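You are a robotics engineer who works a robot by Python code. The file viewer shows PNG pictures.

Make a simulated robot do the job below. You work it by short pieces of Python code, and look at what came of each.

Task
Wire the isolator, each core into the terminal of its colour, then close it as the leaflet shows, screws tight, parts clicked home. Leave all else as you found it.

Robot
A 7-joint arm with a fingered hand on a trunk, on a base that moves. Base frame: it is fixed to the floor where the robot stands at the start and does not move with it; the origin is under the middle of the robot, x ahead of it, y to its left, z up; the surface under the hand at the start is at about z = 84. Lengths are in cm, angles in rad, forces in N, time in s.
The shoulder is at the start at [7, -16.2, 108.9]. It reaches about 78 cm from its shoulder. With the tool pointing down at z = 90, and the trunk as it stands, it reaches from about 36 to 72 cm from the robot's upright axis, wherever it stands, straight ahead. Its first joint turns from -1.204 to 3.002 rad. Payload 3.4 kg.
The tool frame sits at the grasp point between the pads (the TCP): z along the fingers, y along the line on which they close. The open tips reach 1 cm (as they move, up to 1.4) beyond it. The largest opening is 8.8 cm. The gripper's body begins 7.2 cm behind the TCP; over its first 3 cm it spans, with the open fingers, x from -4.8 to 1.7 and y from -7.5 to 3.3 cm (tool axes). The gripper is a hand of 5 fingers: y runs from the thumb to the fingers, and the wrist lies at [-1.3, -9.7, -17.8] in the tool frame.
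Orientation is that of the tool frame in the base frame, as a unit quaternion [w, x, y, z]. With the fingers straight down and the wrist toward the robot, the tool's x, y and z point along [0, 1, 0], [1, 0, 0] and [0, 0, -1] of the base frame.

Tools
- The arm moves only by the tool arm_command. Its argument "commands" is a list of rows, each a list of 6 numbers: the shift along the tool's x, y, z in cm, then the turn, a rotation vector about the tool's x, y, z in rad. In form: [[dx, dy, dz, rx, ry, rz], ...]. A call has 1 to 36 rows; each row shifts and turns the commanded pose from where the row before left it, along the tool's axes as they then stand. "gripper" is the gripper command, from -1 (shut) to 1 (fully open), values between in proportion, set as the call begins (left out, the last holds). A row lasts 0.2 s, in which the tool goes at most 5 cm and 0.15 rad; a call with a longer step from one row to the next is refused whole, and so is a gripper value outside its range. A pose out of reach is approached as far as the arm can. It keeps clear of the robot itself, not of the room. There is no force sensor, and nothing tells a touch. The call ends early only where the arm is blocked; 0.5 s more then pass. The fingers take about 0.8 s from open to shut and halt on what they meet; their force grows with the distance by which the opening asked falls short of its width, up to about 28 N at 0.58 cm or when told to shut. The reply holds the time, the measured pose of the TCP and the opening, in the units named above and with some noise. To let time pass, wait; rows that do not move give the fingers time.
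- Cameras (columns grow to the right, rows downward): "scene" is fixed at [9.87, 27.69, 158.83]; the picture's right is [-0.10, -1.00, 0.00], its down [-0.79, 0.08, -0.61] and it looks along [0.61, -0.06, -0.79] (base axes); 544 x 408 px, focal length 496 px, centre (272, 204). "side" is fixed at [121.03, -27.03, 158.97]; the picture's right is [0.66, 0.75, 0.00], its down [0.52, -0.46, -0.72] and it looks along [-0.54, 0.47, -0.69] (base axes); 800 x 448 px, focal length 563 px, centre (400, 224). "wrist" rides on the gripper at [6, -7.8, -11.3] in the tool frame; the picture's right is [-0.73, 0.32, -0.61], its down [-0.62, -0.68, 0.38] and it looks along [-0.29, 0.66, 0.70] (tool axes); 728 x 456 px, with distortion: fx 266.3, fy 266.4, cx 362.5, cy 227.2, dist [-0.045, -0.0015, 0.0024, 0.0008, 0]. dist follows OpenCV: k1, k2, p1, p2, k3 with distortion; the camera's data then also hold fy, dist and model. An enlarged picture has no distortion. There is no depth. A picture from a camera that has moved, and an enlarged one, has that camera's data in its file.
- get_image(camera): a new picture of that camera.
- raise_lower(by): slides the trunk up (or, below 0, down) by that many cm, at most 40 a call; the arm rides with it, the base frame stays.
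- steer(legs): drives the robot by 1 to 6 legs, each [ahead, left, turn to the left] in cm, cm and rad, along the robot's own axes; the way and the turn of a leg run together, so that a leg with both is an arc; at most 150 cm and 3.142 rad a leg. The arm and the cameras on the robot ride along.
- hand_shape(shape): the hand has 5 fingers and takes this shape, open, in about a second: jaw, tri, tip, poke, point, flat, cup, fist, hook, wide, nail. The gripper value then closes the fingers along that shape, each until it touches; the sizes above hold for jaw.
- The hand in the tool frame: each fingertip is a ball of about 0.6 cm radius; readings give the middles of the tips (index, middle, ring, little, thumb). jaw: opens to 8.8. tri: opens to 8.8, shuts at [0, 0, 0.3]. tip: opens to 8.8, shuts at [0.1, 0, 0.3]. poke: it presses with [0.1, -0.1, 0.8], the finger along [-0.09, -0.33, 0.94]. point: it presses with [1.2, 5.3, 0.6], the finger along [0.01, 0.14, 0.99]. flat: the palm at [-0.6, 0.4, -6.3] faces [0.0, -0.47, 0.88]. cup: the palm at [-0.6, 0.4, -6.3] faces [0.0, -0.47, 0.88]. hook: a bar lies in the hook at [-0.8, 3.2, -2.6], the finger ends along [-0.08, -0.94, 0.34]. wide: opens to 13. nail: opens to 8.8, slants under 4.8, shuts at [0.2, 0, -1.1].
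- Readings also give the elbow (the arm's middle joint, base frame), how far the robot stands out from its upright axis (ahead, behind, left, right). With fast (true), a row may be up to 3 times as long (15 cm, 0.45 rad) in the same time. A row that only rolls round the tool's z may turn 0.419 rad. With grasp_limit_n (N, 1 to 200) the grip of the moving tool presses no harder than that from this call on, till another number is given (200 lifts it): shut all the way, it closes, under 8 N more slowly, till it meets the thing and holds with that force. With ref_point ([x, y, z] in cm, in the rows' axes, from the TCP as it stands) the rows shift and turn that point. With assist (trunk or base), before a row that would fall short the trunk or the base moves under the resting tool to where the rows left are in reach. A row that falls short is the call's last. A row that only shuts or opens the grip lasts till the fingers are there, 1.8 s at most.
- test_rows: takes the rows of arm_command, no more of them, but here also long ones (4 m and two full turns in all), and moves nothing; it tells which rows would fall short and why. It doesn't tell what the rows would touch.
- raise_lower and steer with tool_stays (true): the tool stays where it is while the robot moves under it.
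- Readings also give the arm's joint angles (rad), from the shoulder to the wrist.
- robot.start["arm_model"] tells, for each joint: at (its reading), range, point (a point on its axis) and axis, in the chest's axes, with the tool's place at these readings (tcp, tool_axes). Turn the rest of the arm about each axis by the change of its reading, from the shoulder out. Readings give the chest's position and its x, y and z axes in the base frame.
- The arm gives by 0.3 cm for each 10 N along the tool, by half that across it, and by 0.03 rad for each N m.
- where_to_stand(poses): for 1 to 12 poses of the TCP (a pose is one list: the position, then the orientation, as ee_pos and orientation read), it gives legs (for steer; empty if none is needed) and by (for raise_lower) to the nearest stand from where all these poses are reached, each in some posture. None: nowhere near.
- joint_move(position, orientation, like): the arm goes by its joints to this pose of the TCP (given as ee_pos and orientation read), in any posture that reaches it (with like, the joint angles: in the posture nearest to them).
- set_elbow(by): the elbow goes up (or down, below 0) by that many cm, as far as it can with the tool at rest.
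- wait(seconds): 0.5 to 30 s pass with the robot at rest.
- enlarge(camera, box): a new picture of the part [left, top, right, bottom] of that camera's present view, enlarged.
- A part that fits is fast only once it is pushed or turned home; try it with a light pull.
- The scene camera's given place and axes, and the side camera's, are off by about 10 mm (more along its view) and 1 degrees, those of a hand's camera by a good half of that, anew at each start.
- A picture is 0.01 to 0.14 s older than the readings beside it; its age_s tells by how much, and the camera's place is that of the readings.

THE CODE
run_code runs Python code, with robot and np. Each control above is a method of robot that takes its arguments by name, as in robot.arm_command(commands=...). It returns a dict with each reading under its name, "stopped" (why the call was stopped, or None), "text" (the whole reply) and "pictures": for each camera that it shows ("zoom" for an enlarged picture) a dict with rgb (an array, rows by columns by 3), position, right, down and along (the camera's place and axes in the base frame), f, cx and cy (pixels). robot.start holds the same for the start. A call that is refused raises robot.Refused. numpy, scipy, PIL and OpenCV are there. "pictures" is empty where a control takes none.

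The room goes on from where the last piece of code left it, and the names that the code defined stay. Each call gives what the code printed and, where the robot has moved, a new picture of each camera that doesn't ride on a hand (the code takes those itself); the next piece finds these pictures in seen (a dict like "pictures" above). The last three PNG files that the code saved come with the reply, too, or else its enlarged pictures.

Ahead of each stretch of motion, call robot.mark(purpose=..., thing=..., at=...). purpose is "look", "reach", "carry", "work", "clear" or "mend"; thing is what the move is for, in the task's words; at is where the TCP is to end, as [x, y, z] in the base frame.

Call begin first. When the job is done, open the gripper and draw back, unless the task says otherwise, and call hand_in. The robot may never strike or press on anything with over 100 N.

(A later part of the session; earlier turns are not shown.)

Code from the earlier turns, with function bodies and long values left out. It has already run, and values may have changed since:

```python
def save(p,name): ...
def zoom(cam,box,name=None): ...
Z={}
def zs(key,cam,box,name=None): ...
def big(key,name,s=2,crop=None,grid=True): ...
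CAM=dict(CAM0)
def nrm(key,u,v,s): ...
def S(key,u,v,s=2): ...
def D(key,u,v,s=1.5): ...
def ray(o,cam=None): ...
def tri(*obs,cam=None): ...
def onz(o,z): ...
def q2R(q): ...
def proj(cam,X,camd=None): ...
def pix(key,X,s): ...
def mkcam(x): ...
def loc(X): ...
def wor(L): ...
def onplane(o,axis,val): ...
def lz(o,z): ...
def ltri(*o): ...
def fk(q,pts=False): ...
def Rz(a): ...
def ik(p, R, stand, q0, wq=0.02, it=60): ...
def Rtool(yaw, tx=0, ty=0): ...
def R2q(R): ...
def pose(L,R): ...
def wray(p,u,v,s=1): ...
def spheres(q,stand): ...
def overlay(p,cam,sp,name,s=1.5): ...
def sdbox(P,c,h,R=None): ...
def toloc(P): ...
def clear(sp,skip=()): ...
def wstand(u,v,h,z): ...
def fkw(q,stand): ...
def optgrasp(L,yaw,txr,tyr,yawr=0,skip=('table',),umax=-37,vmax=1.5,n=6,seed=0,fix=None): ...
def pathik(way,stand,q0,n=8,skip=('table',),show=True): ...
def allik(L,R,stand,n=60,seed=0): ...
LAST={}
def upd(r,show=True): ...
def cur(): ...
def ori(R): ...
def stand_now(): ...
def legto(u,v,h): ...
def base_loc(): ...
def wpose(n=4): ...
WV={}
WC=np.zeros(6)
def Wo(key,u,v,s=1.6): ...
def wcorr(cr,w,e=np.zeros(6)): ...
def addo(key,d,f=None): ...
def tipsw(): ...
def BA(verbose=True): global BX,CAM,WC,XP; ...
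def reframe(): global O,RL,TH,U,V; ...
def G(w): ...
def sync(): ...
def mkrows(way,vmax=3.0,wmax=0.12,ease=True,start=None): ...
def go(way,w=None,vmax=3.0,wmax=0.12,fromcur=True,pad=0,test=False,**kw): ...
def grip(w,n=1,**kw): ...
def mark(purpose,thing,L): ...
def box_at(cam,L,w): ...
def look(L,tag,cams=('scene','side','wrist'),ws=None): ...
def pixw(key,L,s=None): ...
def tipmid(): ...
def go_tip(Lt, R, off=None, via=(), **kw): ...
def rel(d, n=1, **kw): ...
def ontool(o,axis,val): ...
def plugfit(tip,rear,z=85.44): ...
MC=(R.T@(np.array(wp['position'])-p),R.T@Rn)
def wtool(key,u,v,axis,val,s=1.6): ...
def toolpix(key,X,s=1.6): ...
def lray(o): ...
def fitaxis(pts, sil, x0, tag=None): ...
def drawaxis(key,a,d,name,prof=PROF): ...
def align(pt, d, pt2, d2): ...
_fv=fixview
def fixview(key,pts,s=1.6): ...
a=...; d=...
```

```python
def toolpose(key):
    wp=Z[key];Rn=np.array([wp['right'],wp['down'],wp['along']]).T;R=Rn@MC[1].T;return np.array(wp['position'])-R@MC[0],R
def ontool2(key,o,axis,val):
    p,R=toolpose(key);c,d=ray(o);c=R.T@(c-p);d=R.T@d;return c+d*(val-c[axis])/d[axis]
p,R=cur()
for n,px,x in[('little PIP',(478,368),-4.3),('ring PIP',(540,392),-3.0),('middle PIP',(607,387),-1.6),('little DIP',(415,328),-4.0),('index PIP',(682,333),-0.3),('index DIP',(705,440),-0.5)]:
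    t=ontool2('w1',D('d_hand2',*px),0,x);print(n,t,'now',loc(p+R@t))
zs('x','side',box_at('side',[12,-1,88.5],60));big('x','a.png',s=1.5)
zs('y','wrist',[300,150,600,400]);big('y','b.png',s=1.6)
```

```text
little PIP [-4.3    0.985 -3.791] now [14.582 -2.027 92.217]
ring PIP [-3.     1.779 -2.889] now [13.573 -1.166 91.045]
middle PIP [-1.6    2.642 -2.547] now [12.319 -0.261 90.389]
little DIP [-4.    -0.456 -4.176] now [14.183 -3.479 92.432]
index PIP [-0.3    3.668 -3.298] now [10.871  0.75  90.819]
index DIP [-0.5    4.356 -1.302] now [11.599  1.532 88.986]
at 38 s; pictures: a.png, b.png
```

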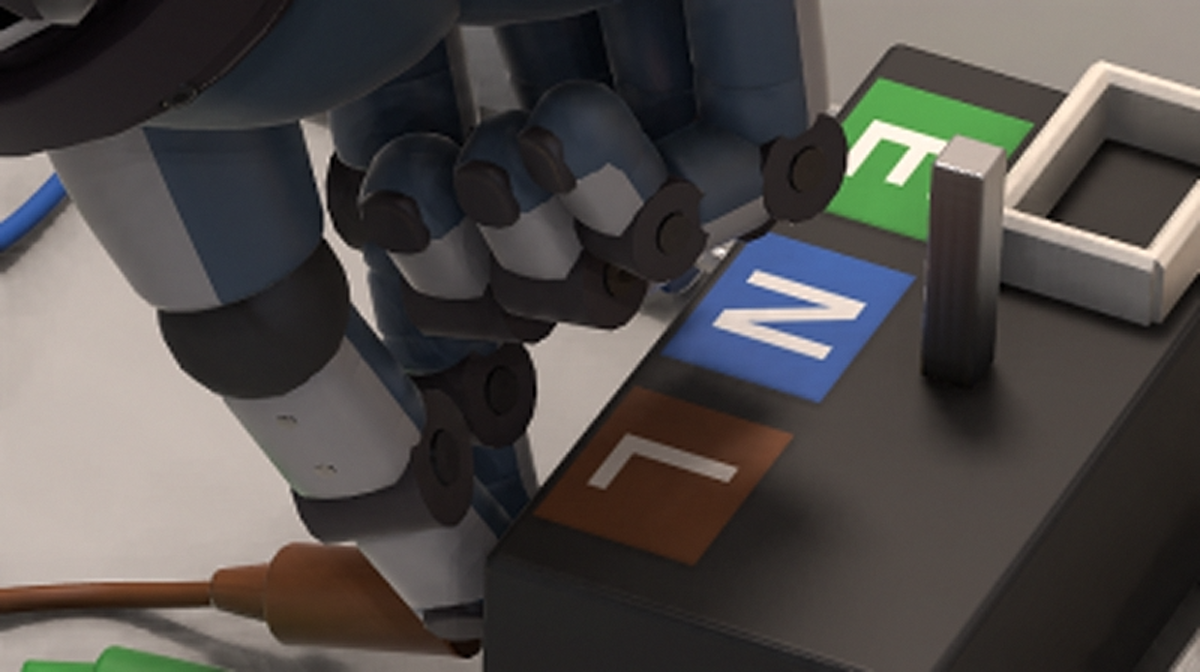

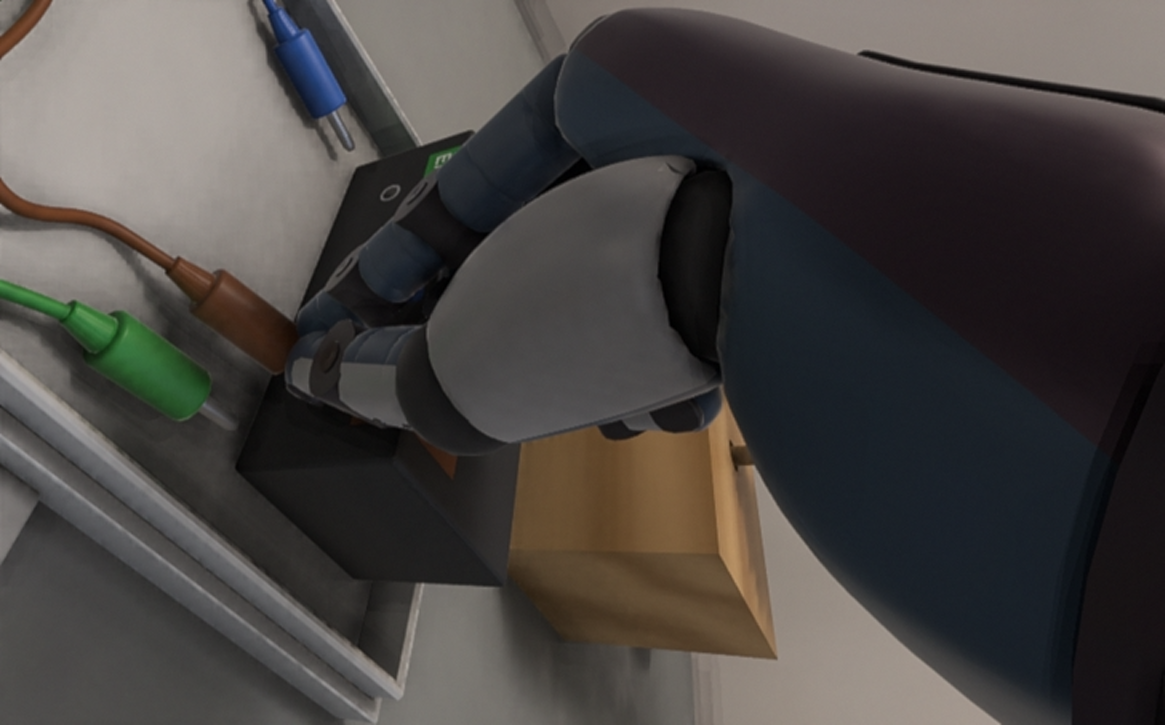

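```python
mark('mend','brown core',[9.6,-3,88.2])
grip(2.2,n=2)
go([([10.6,-2.9,88.0],None),([9.5,-3.2,88.6],None)],vmax=0.7,pad=1)
print(LAST['fingertips'])
look([11,-3,86.3],'b12')
```

```text
t 39.2 stop None L [11.572 -2.776 87.203] ori [ 89.7  -3.1 -15.5] grip 2.15 q [ 1.44  0.67 -1.55  1.59  1.72 -0.8  -0.79] elb [ -9. -33. 106.]
tips [[11.71, -1.06, 86.95], [11.66, -4.63, 86.88]] [-0.03, 1.7, 0.37] [-0.03, -1.87, 0.24]
t 40.4 stop None L [ 9.426 -3.347 88.543] ori [ 89.8  -3.2 -15.6] grip 2.14 q [ 1.48  0.73 -1.58  1.71  1.69 -0.79 -0.7 ] elb [-10. -35. 107.]
[[-0.03, 1.7, 0.37], [-0.64, -0.32, -3.83], [-2.12, -0.59, -4.7], [-3.02, -0.69, -5.19], [-0.03, -1.87, 0.24]]
at 40 s; pictures: scene, side, a.png, b.png, c.png
```

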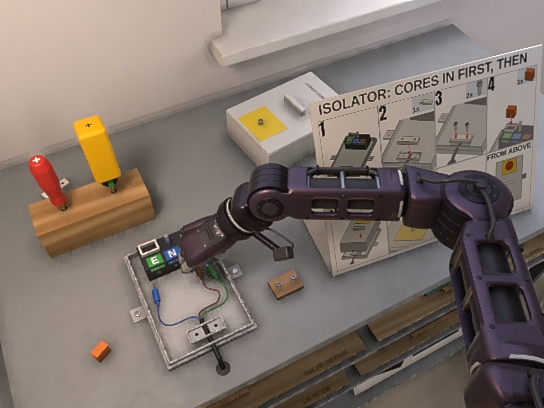

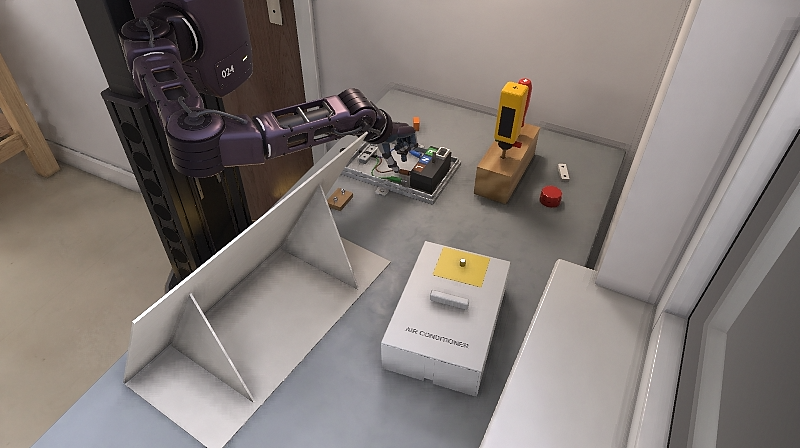

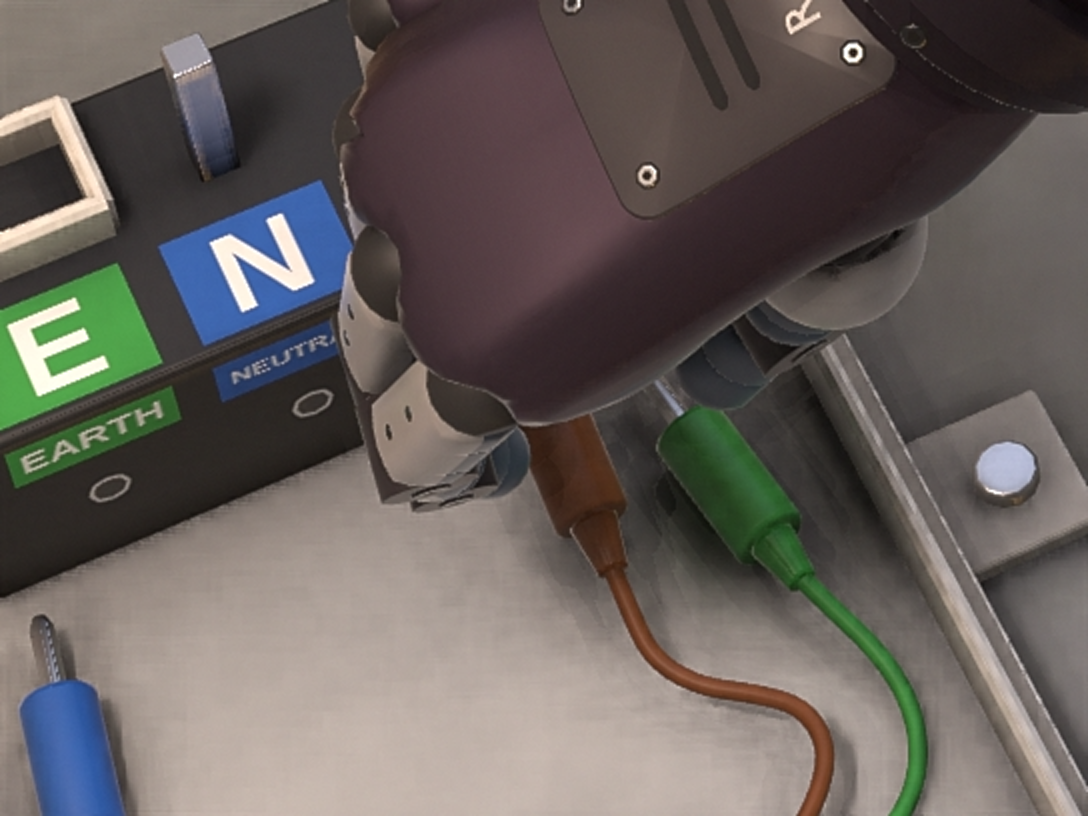

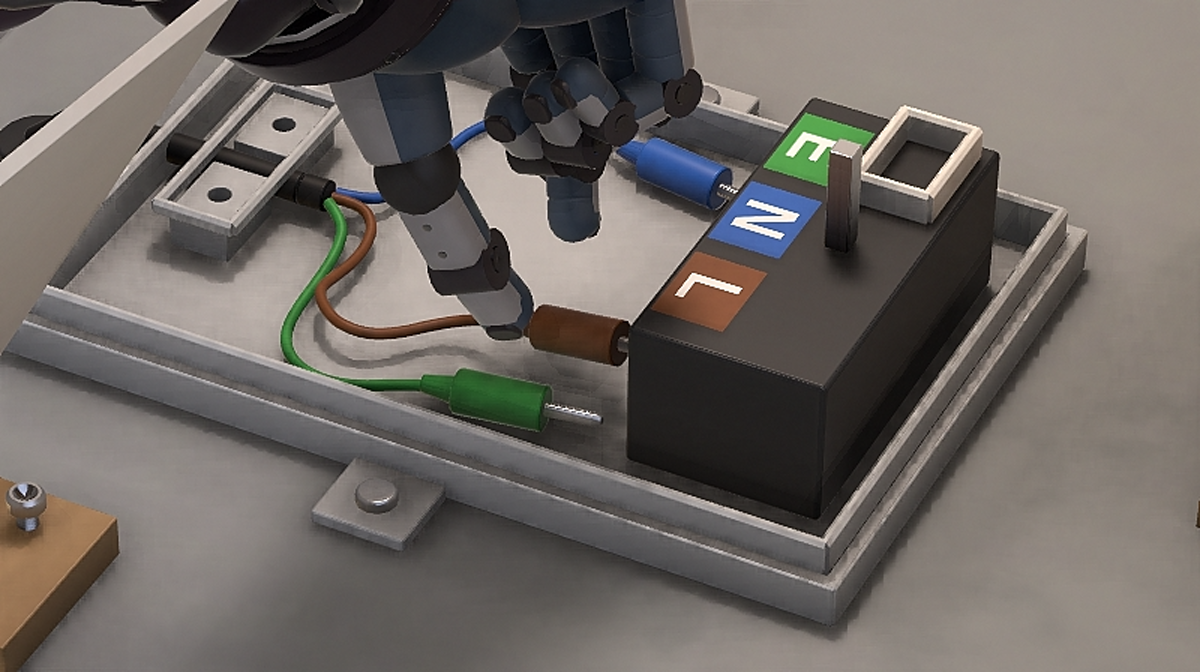

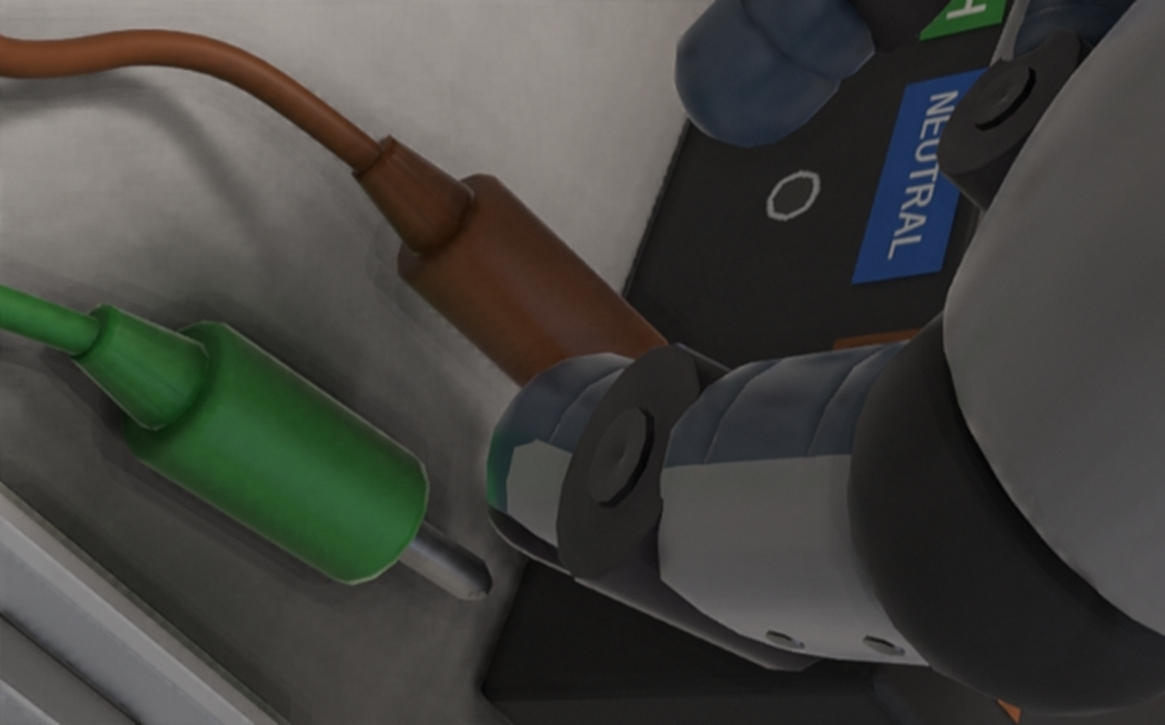

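```python
fixview('b12_w',[(793,195)])
a,d=fitaxis([(0,S('b12_s',611,572)),(0,Wo('b12_w',374,159)),(0.87,Wo('b12_w',442,229)),(2.97,D('b12_d',622,342))],
 [(0.53,Wo('b12_w',*p)) for p in[(404,281),(520,385),(497,180),(662,338)]]+[(0.53,S('b12_s',*p)) for p in[(530,470),(555,527),(595,420),(625,495)]]+[(0.53,D('b12_d',*p)) for p in[(543,305),(622,319),(535,349),(612,365)]],[8.5,-3,86.5,0,0.0])
```

```text
{'hN': (793, 195)} view fix [0.022 0.002 0.027] res [0.3 0.1]
rear [ 8.469 -2.812 85.923] tip [12.718 -3.039 86.722] yaw,pitch [-3.1 10.6] sd [0.8 1. ] res 0.04
at 40 s; pictures: none, as the robot has not moved
```

```python
gt=a+0.3*d;print(gt)
Rg=Rtool(88,-2,-15)
mark('reach','brown core',gt+[0,0,0.3])
go_tip(gt+[0,0.15,1.5],Rg,w=1.3,vmax=0.4,pad=5,grasp_limit_n=6);print(LAST['fingertips'])
go_tip(gt+[0,0.12,0.0],Rg,vmax=0.5,pad=1);print(LAST['fingertips'],np.round([loc(t) for t in tipsw()],2)[[0,4]])
look([9.5,-3,86.3],'b13')
```

```text
[ 8.763 -2.828 85.978]
t 42.6 stop None L [ 8.768 -2.419 87.913] ori [ 88.2  -2.2 -15.2] grip 1.29 q [ 1.48  0.71 -1.61  1.74  1.61 -0.78 -0.58] elb [-10. -34. 107.]
  tipmid [ 8.792 -2.415 87.634] aim [ 8.763 -2.678 87.478]
[[0.11, 1.32, 0.38], [-0.71, -0.26, -4.03], [-2.12, -0.59, -4.7], [-3.02, -0.69, -5.19], [-0.01, -1.33, 0.17]]
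t 44.3 stop None L [ 8.615 -2.821 86.153] ori [ 88.1  -1.7 -14.9] grip 1.29 q [ 1.45  0.71 -1.61  1.73  1.59 -0.76 -0.6 ] elb [-10. -34. 106.]
  tipmid [ 8.637 -2.819 85.874] aim [ 8.763 -2.708 85.978]
[[0.11, 1.32, 0.38], [-0.71, -0.26, -4.03], [-2.12, -0.59, -4.7], [-3.02, -0.69, -5.19], [-0.01, -1.33, 0.17]] [[ 8.65 -1.49 85.8 ]
 [ 8.62 -4.15 85.95]]
at 44 s; pictures: scene, side, a.png, b.png, c.png
```

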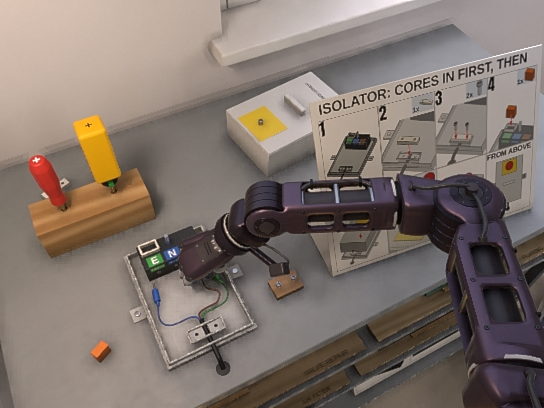

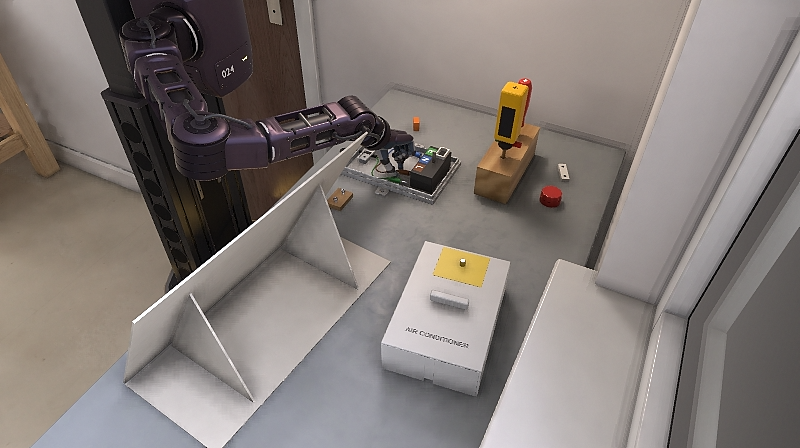

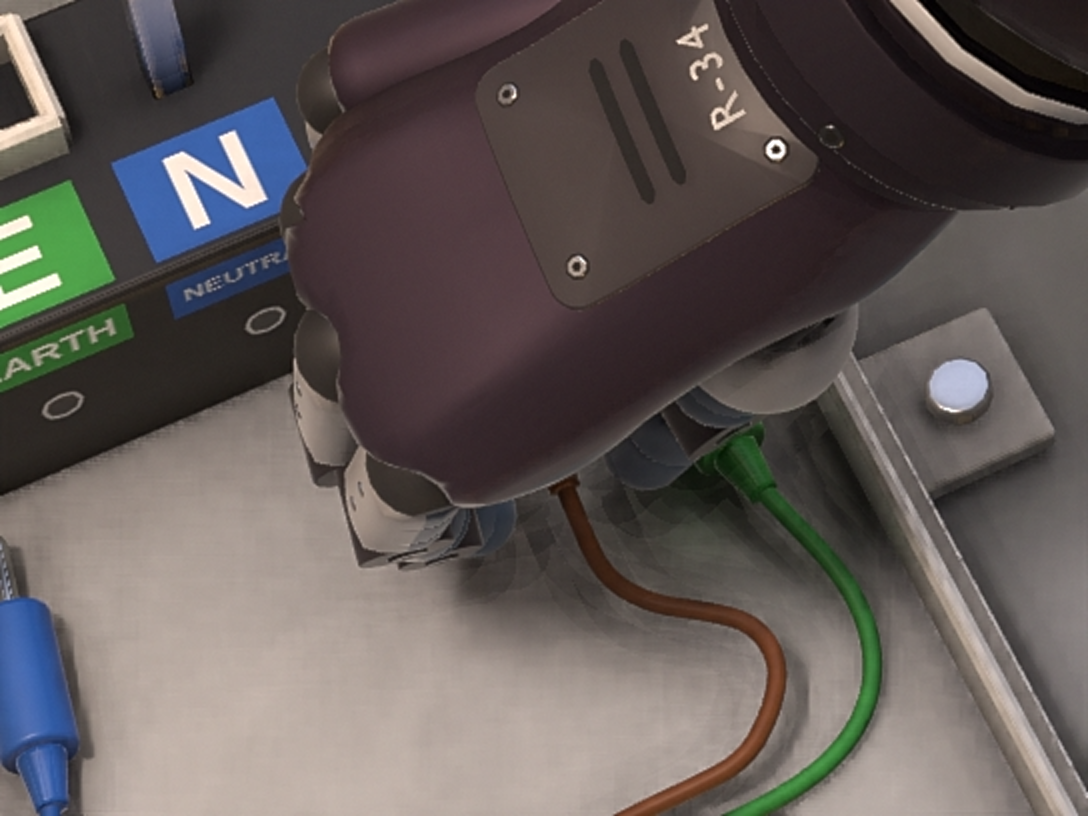

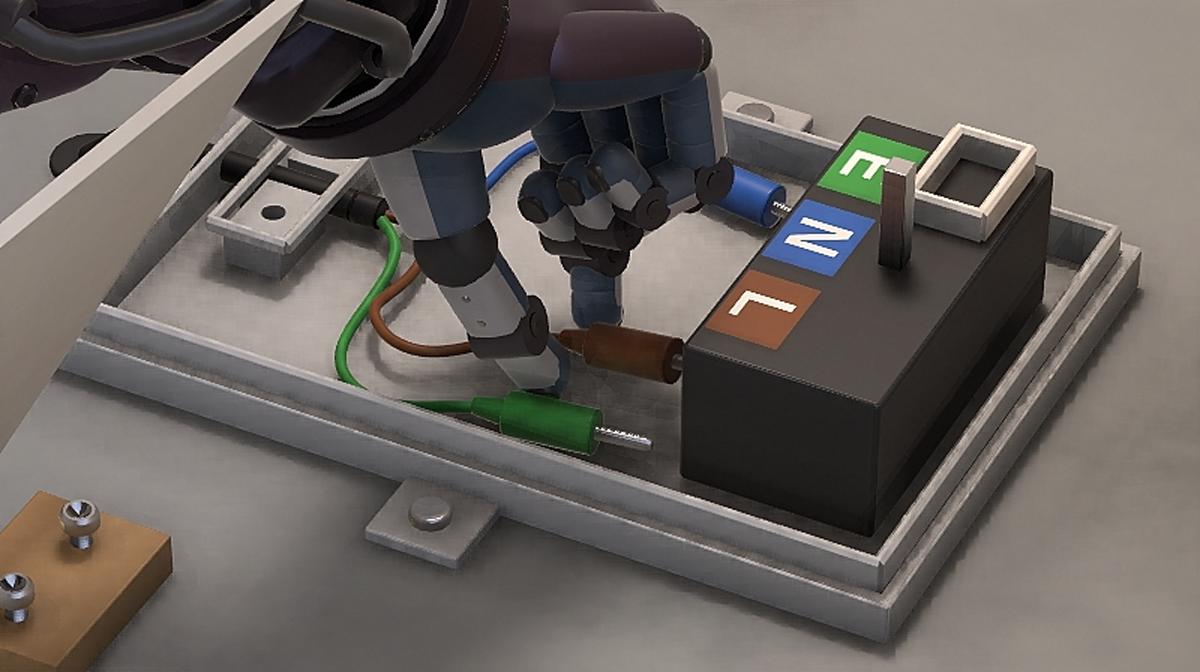

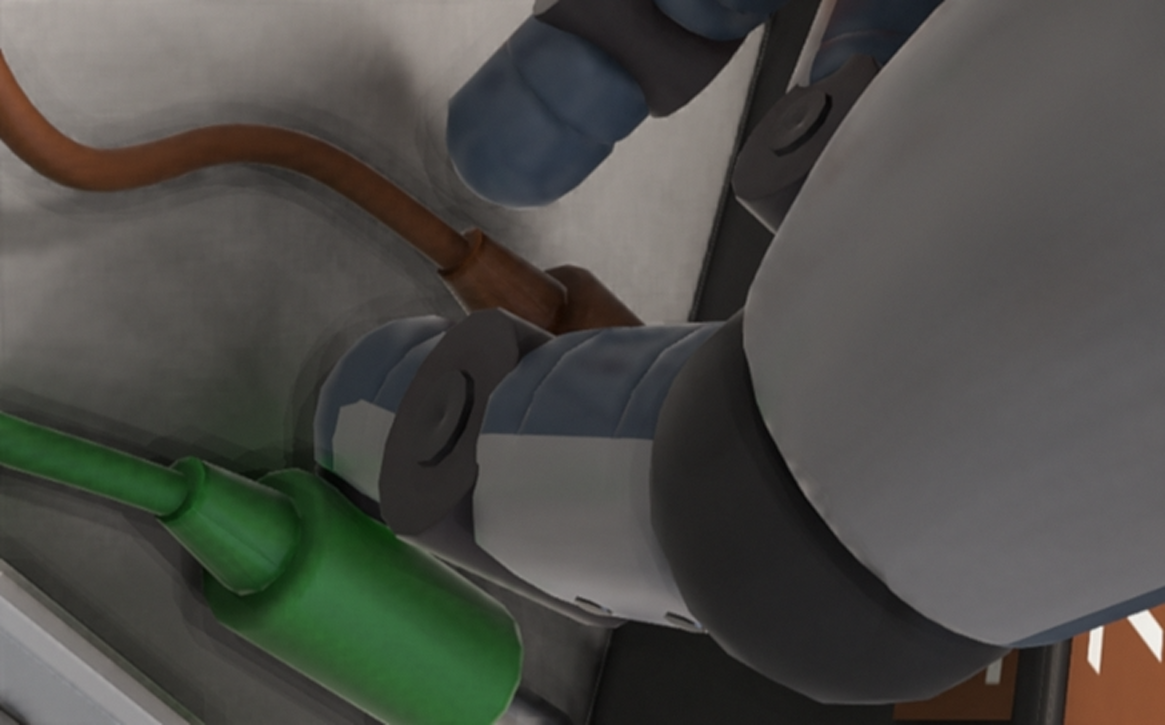

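```python
print('index seen',ltri(D('b13_d',597,303),Wo('b13_w',525,131)),'relief',ltri(S('b13_s',566,487),Wo('b13_w',460,252)))
rel([0.25,0,0],n=1)
grip(0,n=3,grasp_limit_n=6)
look([9.5,-3,86.3],'b14')
```

```text
index seen (array([ 8.57 , -1.416, 85.946]), np.float64(0.099)) relief (array([ 8.411, -2.808, 85.911]), np.float64(0.073))
t 44.9 stop None L [ 8.813 -2.654 86.243] ori [ 88.2  -1.8 -14.9] grip 1.29 q [ 1.45  0.71 -1.61  1.72  1.6  -0.76 -0.61] elb [-10. -34. 107.]
t 46.8 stop None L [ 8.805 -2.672 86.243] ori [ 88.1  -1.8 -15. ] grip 0.0 q [ 1.45  0.71 -1.61  1.72  1.6  -0.76 -0.6 ] elb [-10. -34. 107.]
tips [[8.65, -2.14, 85.81], [8.83, -3.56, 85.99]] [0.28, 0.51, 0.39] [0.01, -0.89, 0.23]
at 47 s; pictures: scene, side, a.png, b.png, c.png
```

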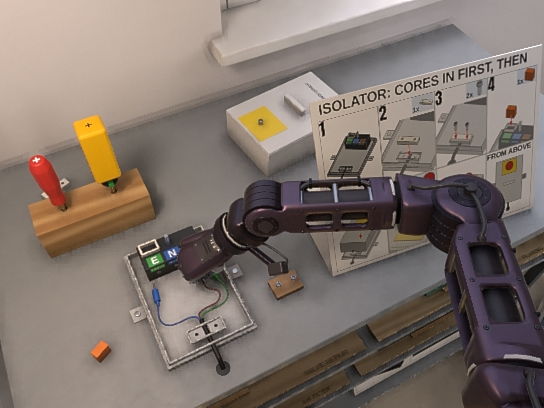

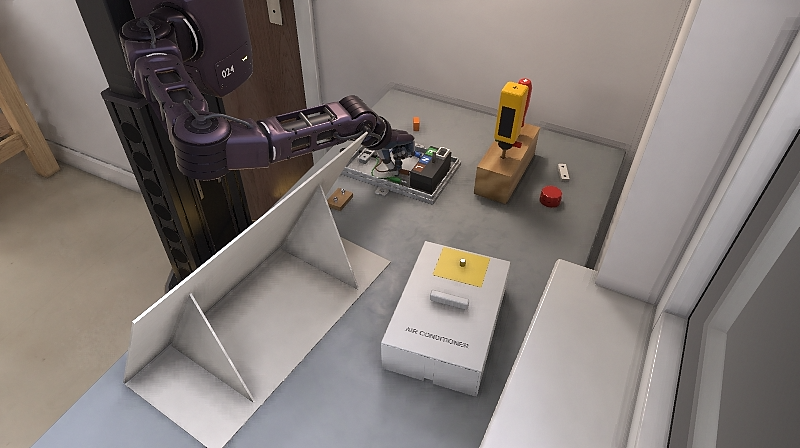

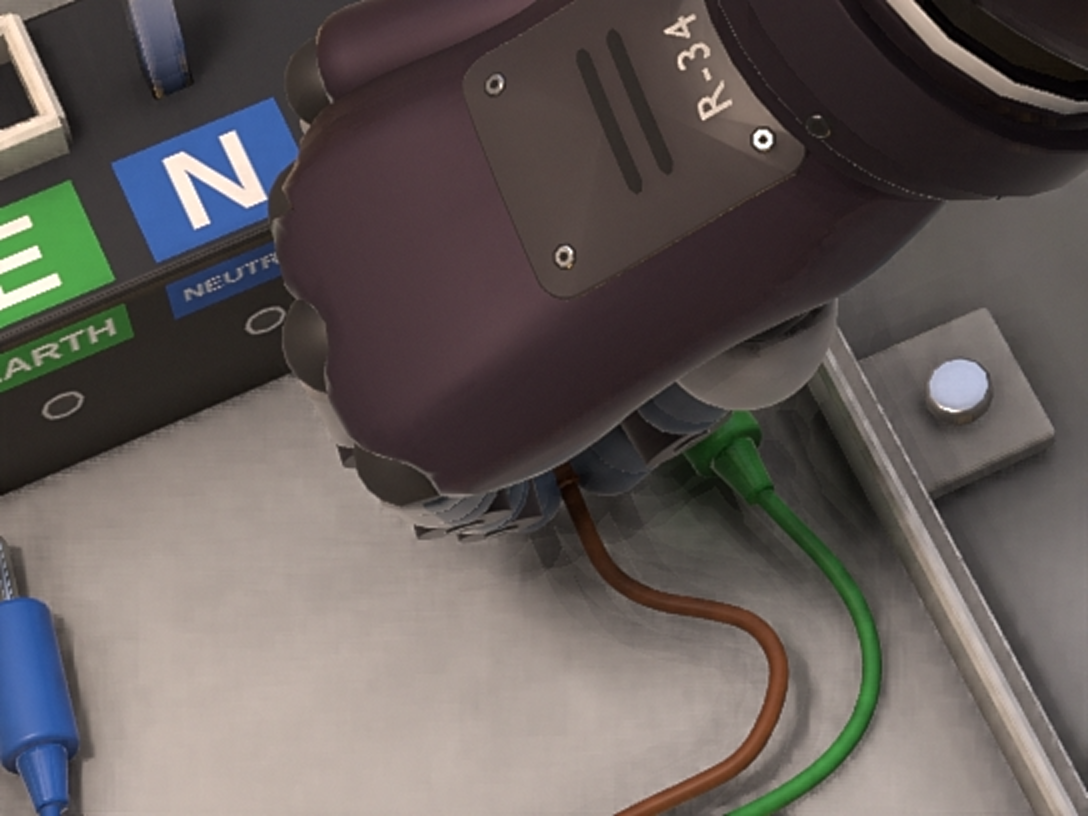

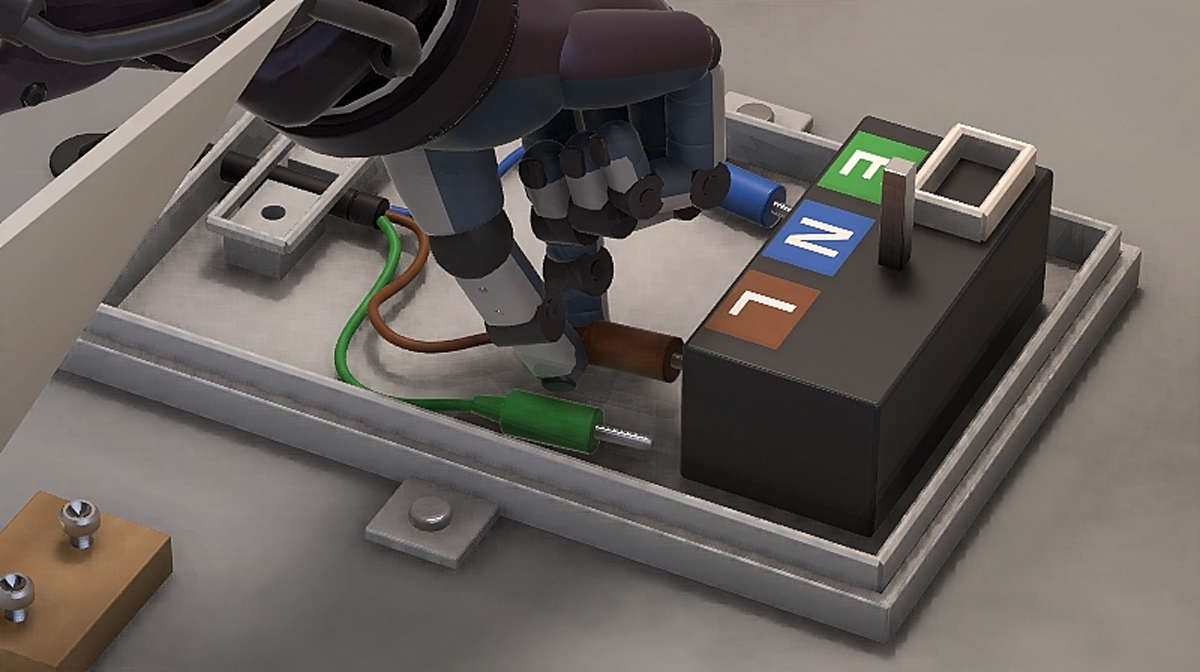

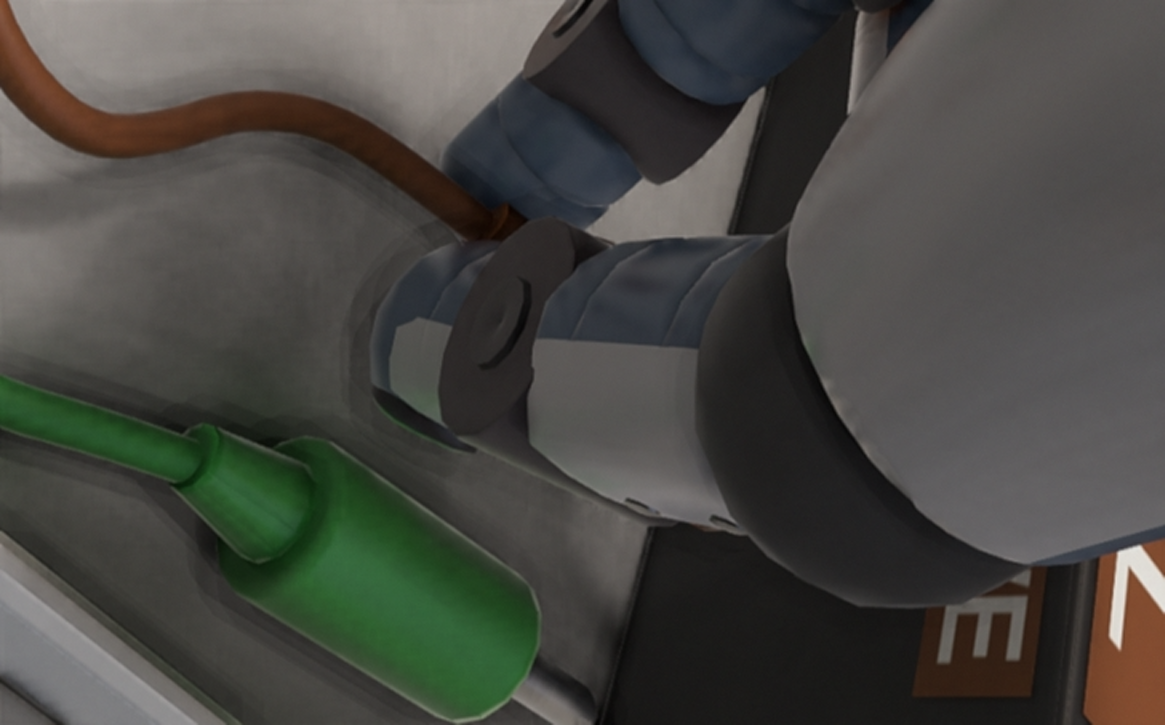

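```python
mark('work','brown core',[10.3,-2.85,86.95])
p,R=cur();L0=loc(p)
go([(L0+[0,-0.17,0.72],None),(L0+[0.8,-0.17,0.72],None,0.2)],vmax=0.3,pad=1,w=0,grasp_limit_n=10)
print(LAST['fingertips'])
look([10,-3,86.6],'b15')
```

```text
t 49.0 stop None L [ 9.242 -2.926 86.803] ori [ 88.2  -1.7 -14.7] grip 0.0 q [ 1.46  0.7  -1.6   1.7   1.63 -0.78 -0.64] elb [-10. -34. 107.]
[[0.19, 0.36, 0.28], [-0.67, -0.25, -4.86], [-2.06, -0.34, -5.54], [-3.07, -0.53, -5.9], [0.14, -0.85, 0.29]]
at 49 s; pictures: scene, side, a.png, b.png, c.png
```

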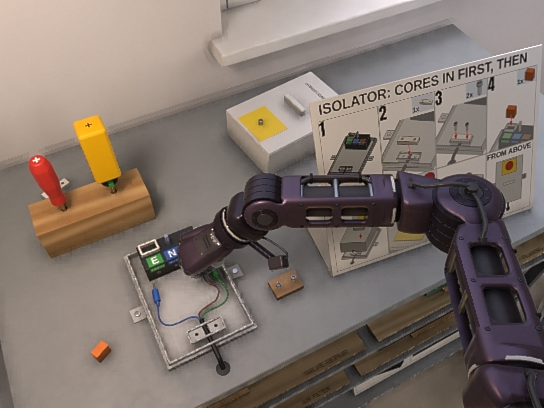

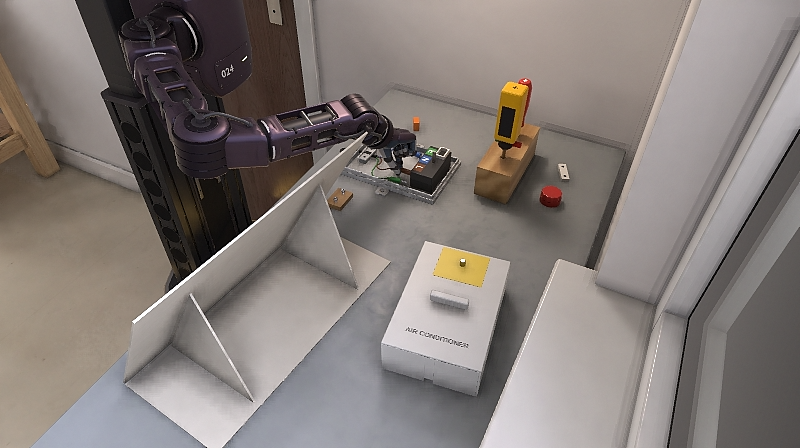

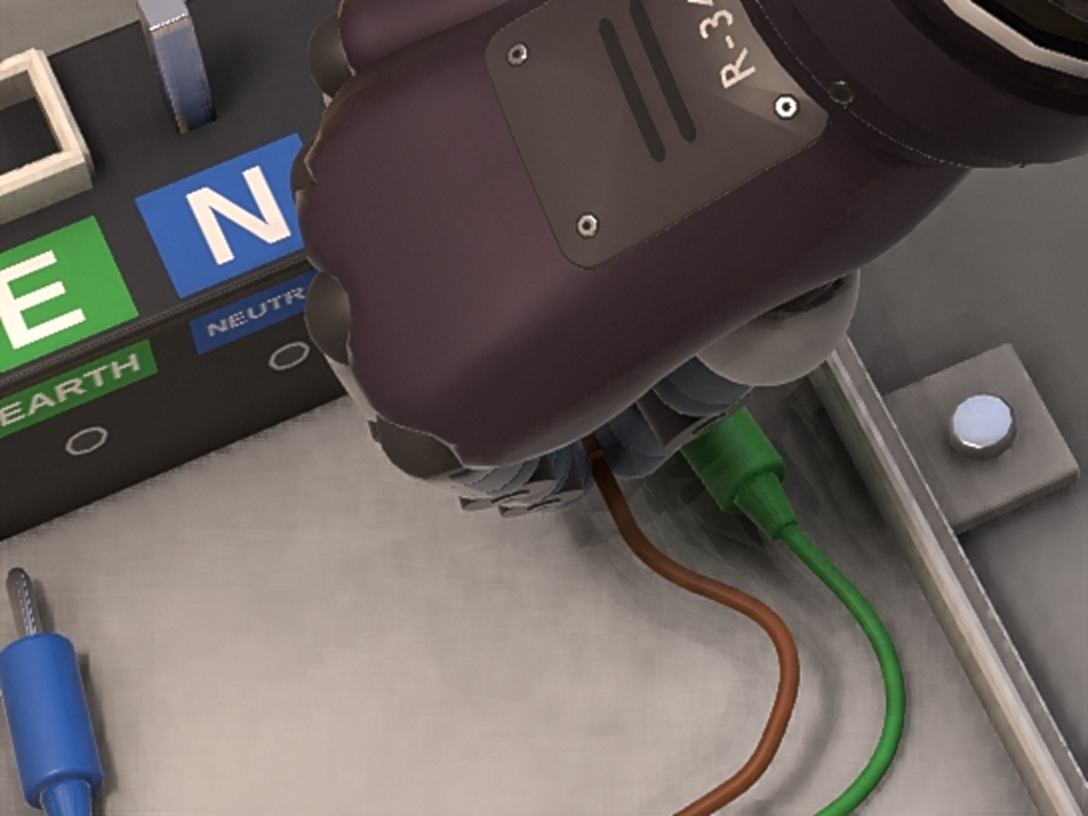

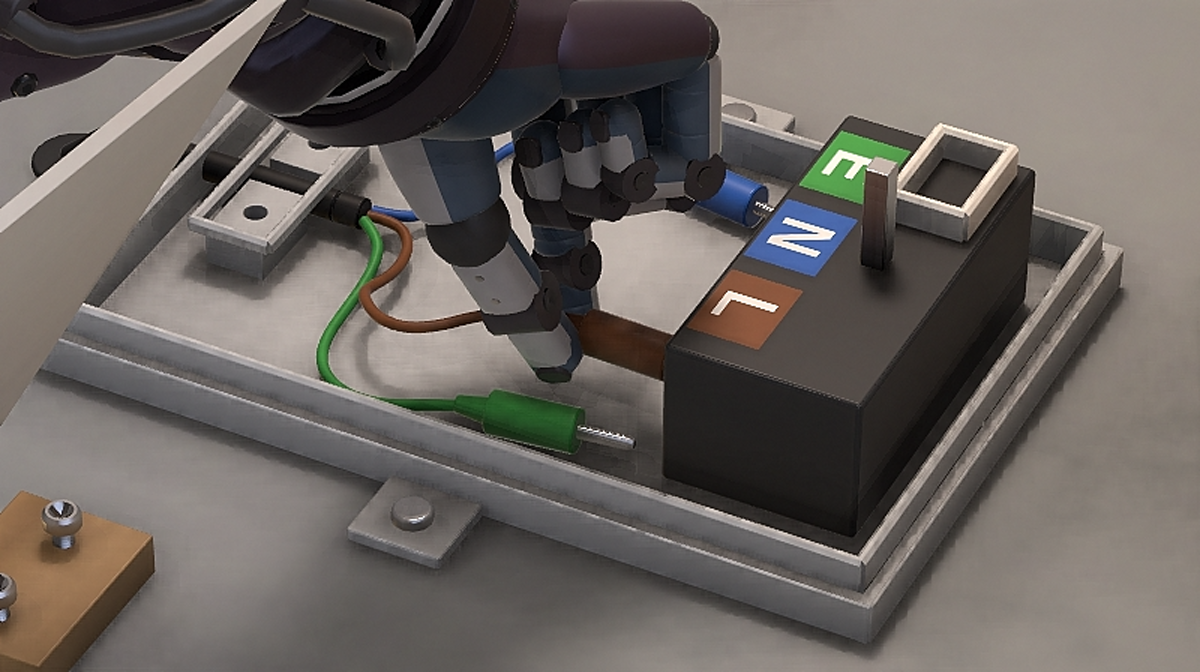

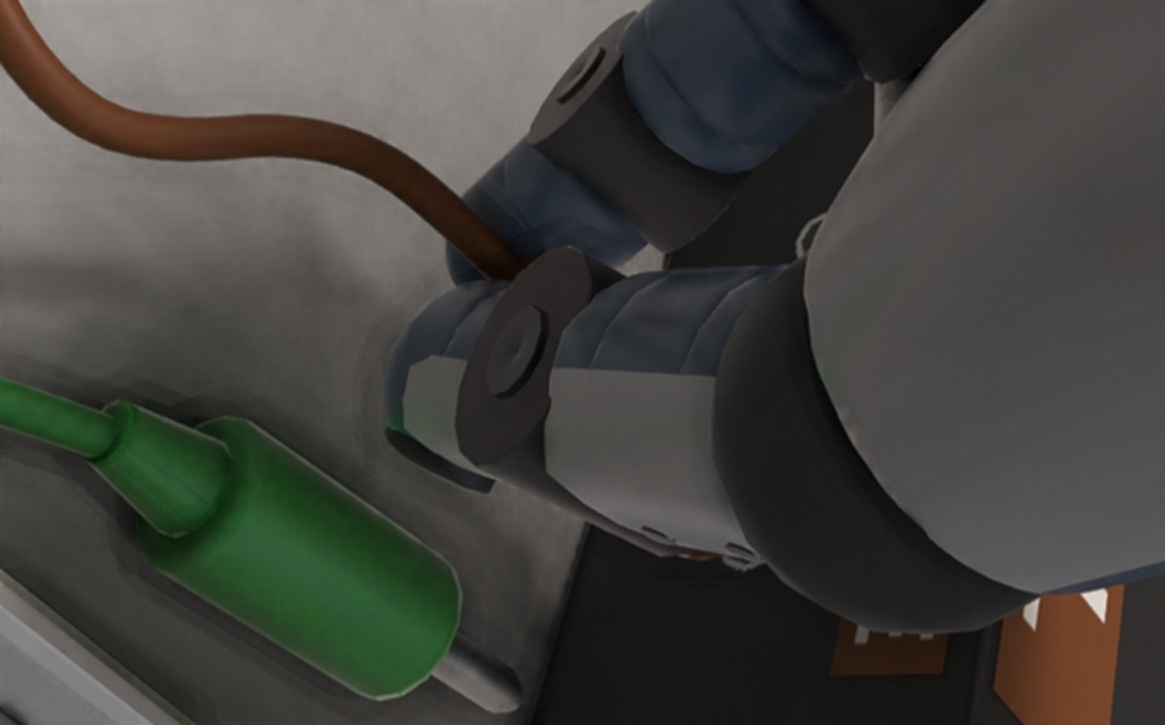

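```python
a,d=fitaxis([(0,S('b15_s',597,455)),(0,Wo('b15_w',520,272)),(4.0,D('b15_d',*pixw('b15_d',[12.6,-3.02,86.68])))],
 [(0.53,D('b15_d',*p)) for p in[(597,310),(668,335),(585,354),(662,379)]],[8.9,-3,86.6,0,0.0])
print(ltri(S('b15_s',597,455),Wo('b15_w',520,272)))
zs('x','side',box_at('side',[10.5,-3,86.6],45));big('x','a.png',s=1.5)
print([pixw('x',[u,-3,86.66]) for u in(9.3,9.8,10.4,11.5,12.5)])
```

```text
rear [ 8.802 -3.179 86.924] tip [13.12  -3.474 87.054] yaw,pitch [-3.9  1.7] sd [1.3 1.4] res 0.054
(array([ 8.787, -3.177, 86.953]), np.float64(0.056))
[array([497., 293.]), array([549., 310.]), array([612., 330.]), array([726., 366.]), array([831., 400.])]
at 49 s; pictures: a.png
```

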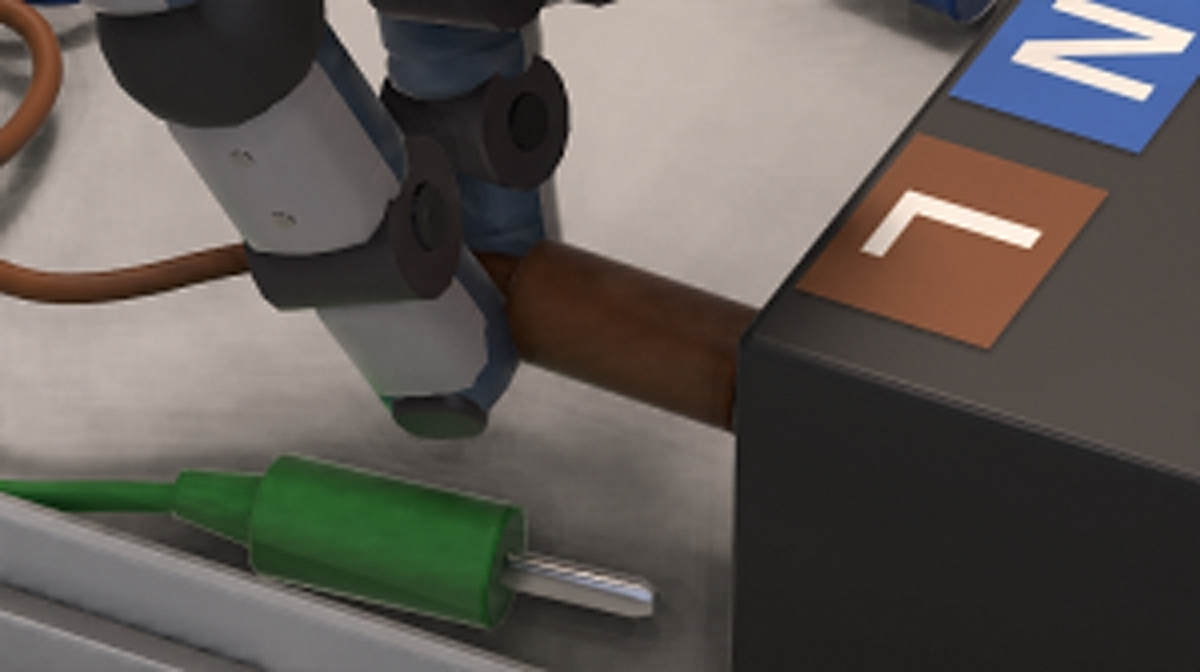

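```python
rel([0.85,0.15,-0.15],n=4)
upd(robot.wait(seconds=0.5));print(LAST['fingertips'])
look([10.5,-3,86.6],'b16',ws={'side':60})
```

```text
t 50.0 stop None L [ 9.63  -2.901 86.533] ori [ 88.3  -1.6 -14.4] grip 0.0 q [ 1.45  0.69 -1.59  1.66  1.65 -0.79 -0.67] elb [ -9. -34. 106.]
t 50.5 stop None L [ 9.639 -2.905 86.533] ori [ 88.3  -1.6 -14.4] grip 0.0 q [ 1.45  0.69 -1.59  1.66  1.65 -0.79 -0.67] elb [ -9. -34. 106.]
[[0.22, 0.16, 0.26], [-0.67, -0.25, -4.86], [-2.06, -0.34, -5.54], [-3.07, -0.53, -5.9], [0.28, -0.69, 0.22]]
at 51 s; pictures: scene, side, a.png, b.png, c.png
```

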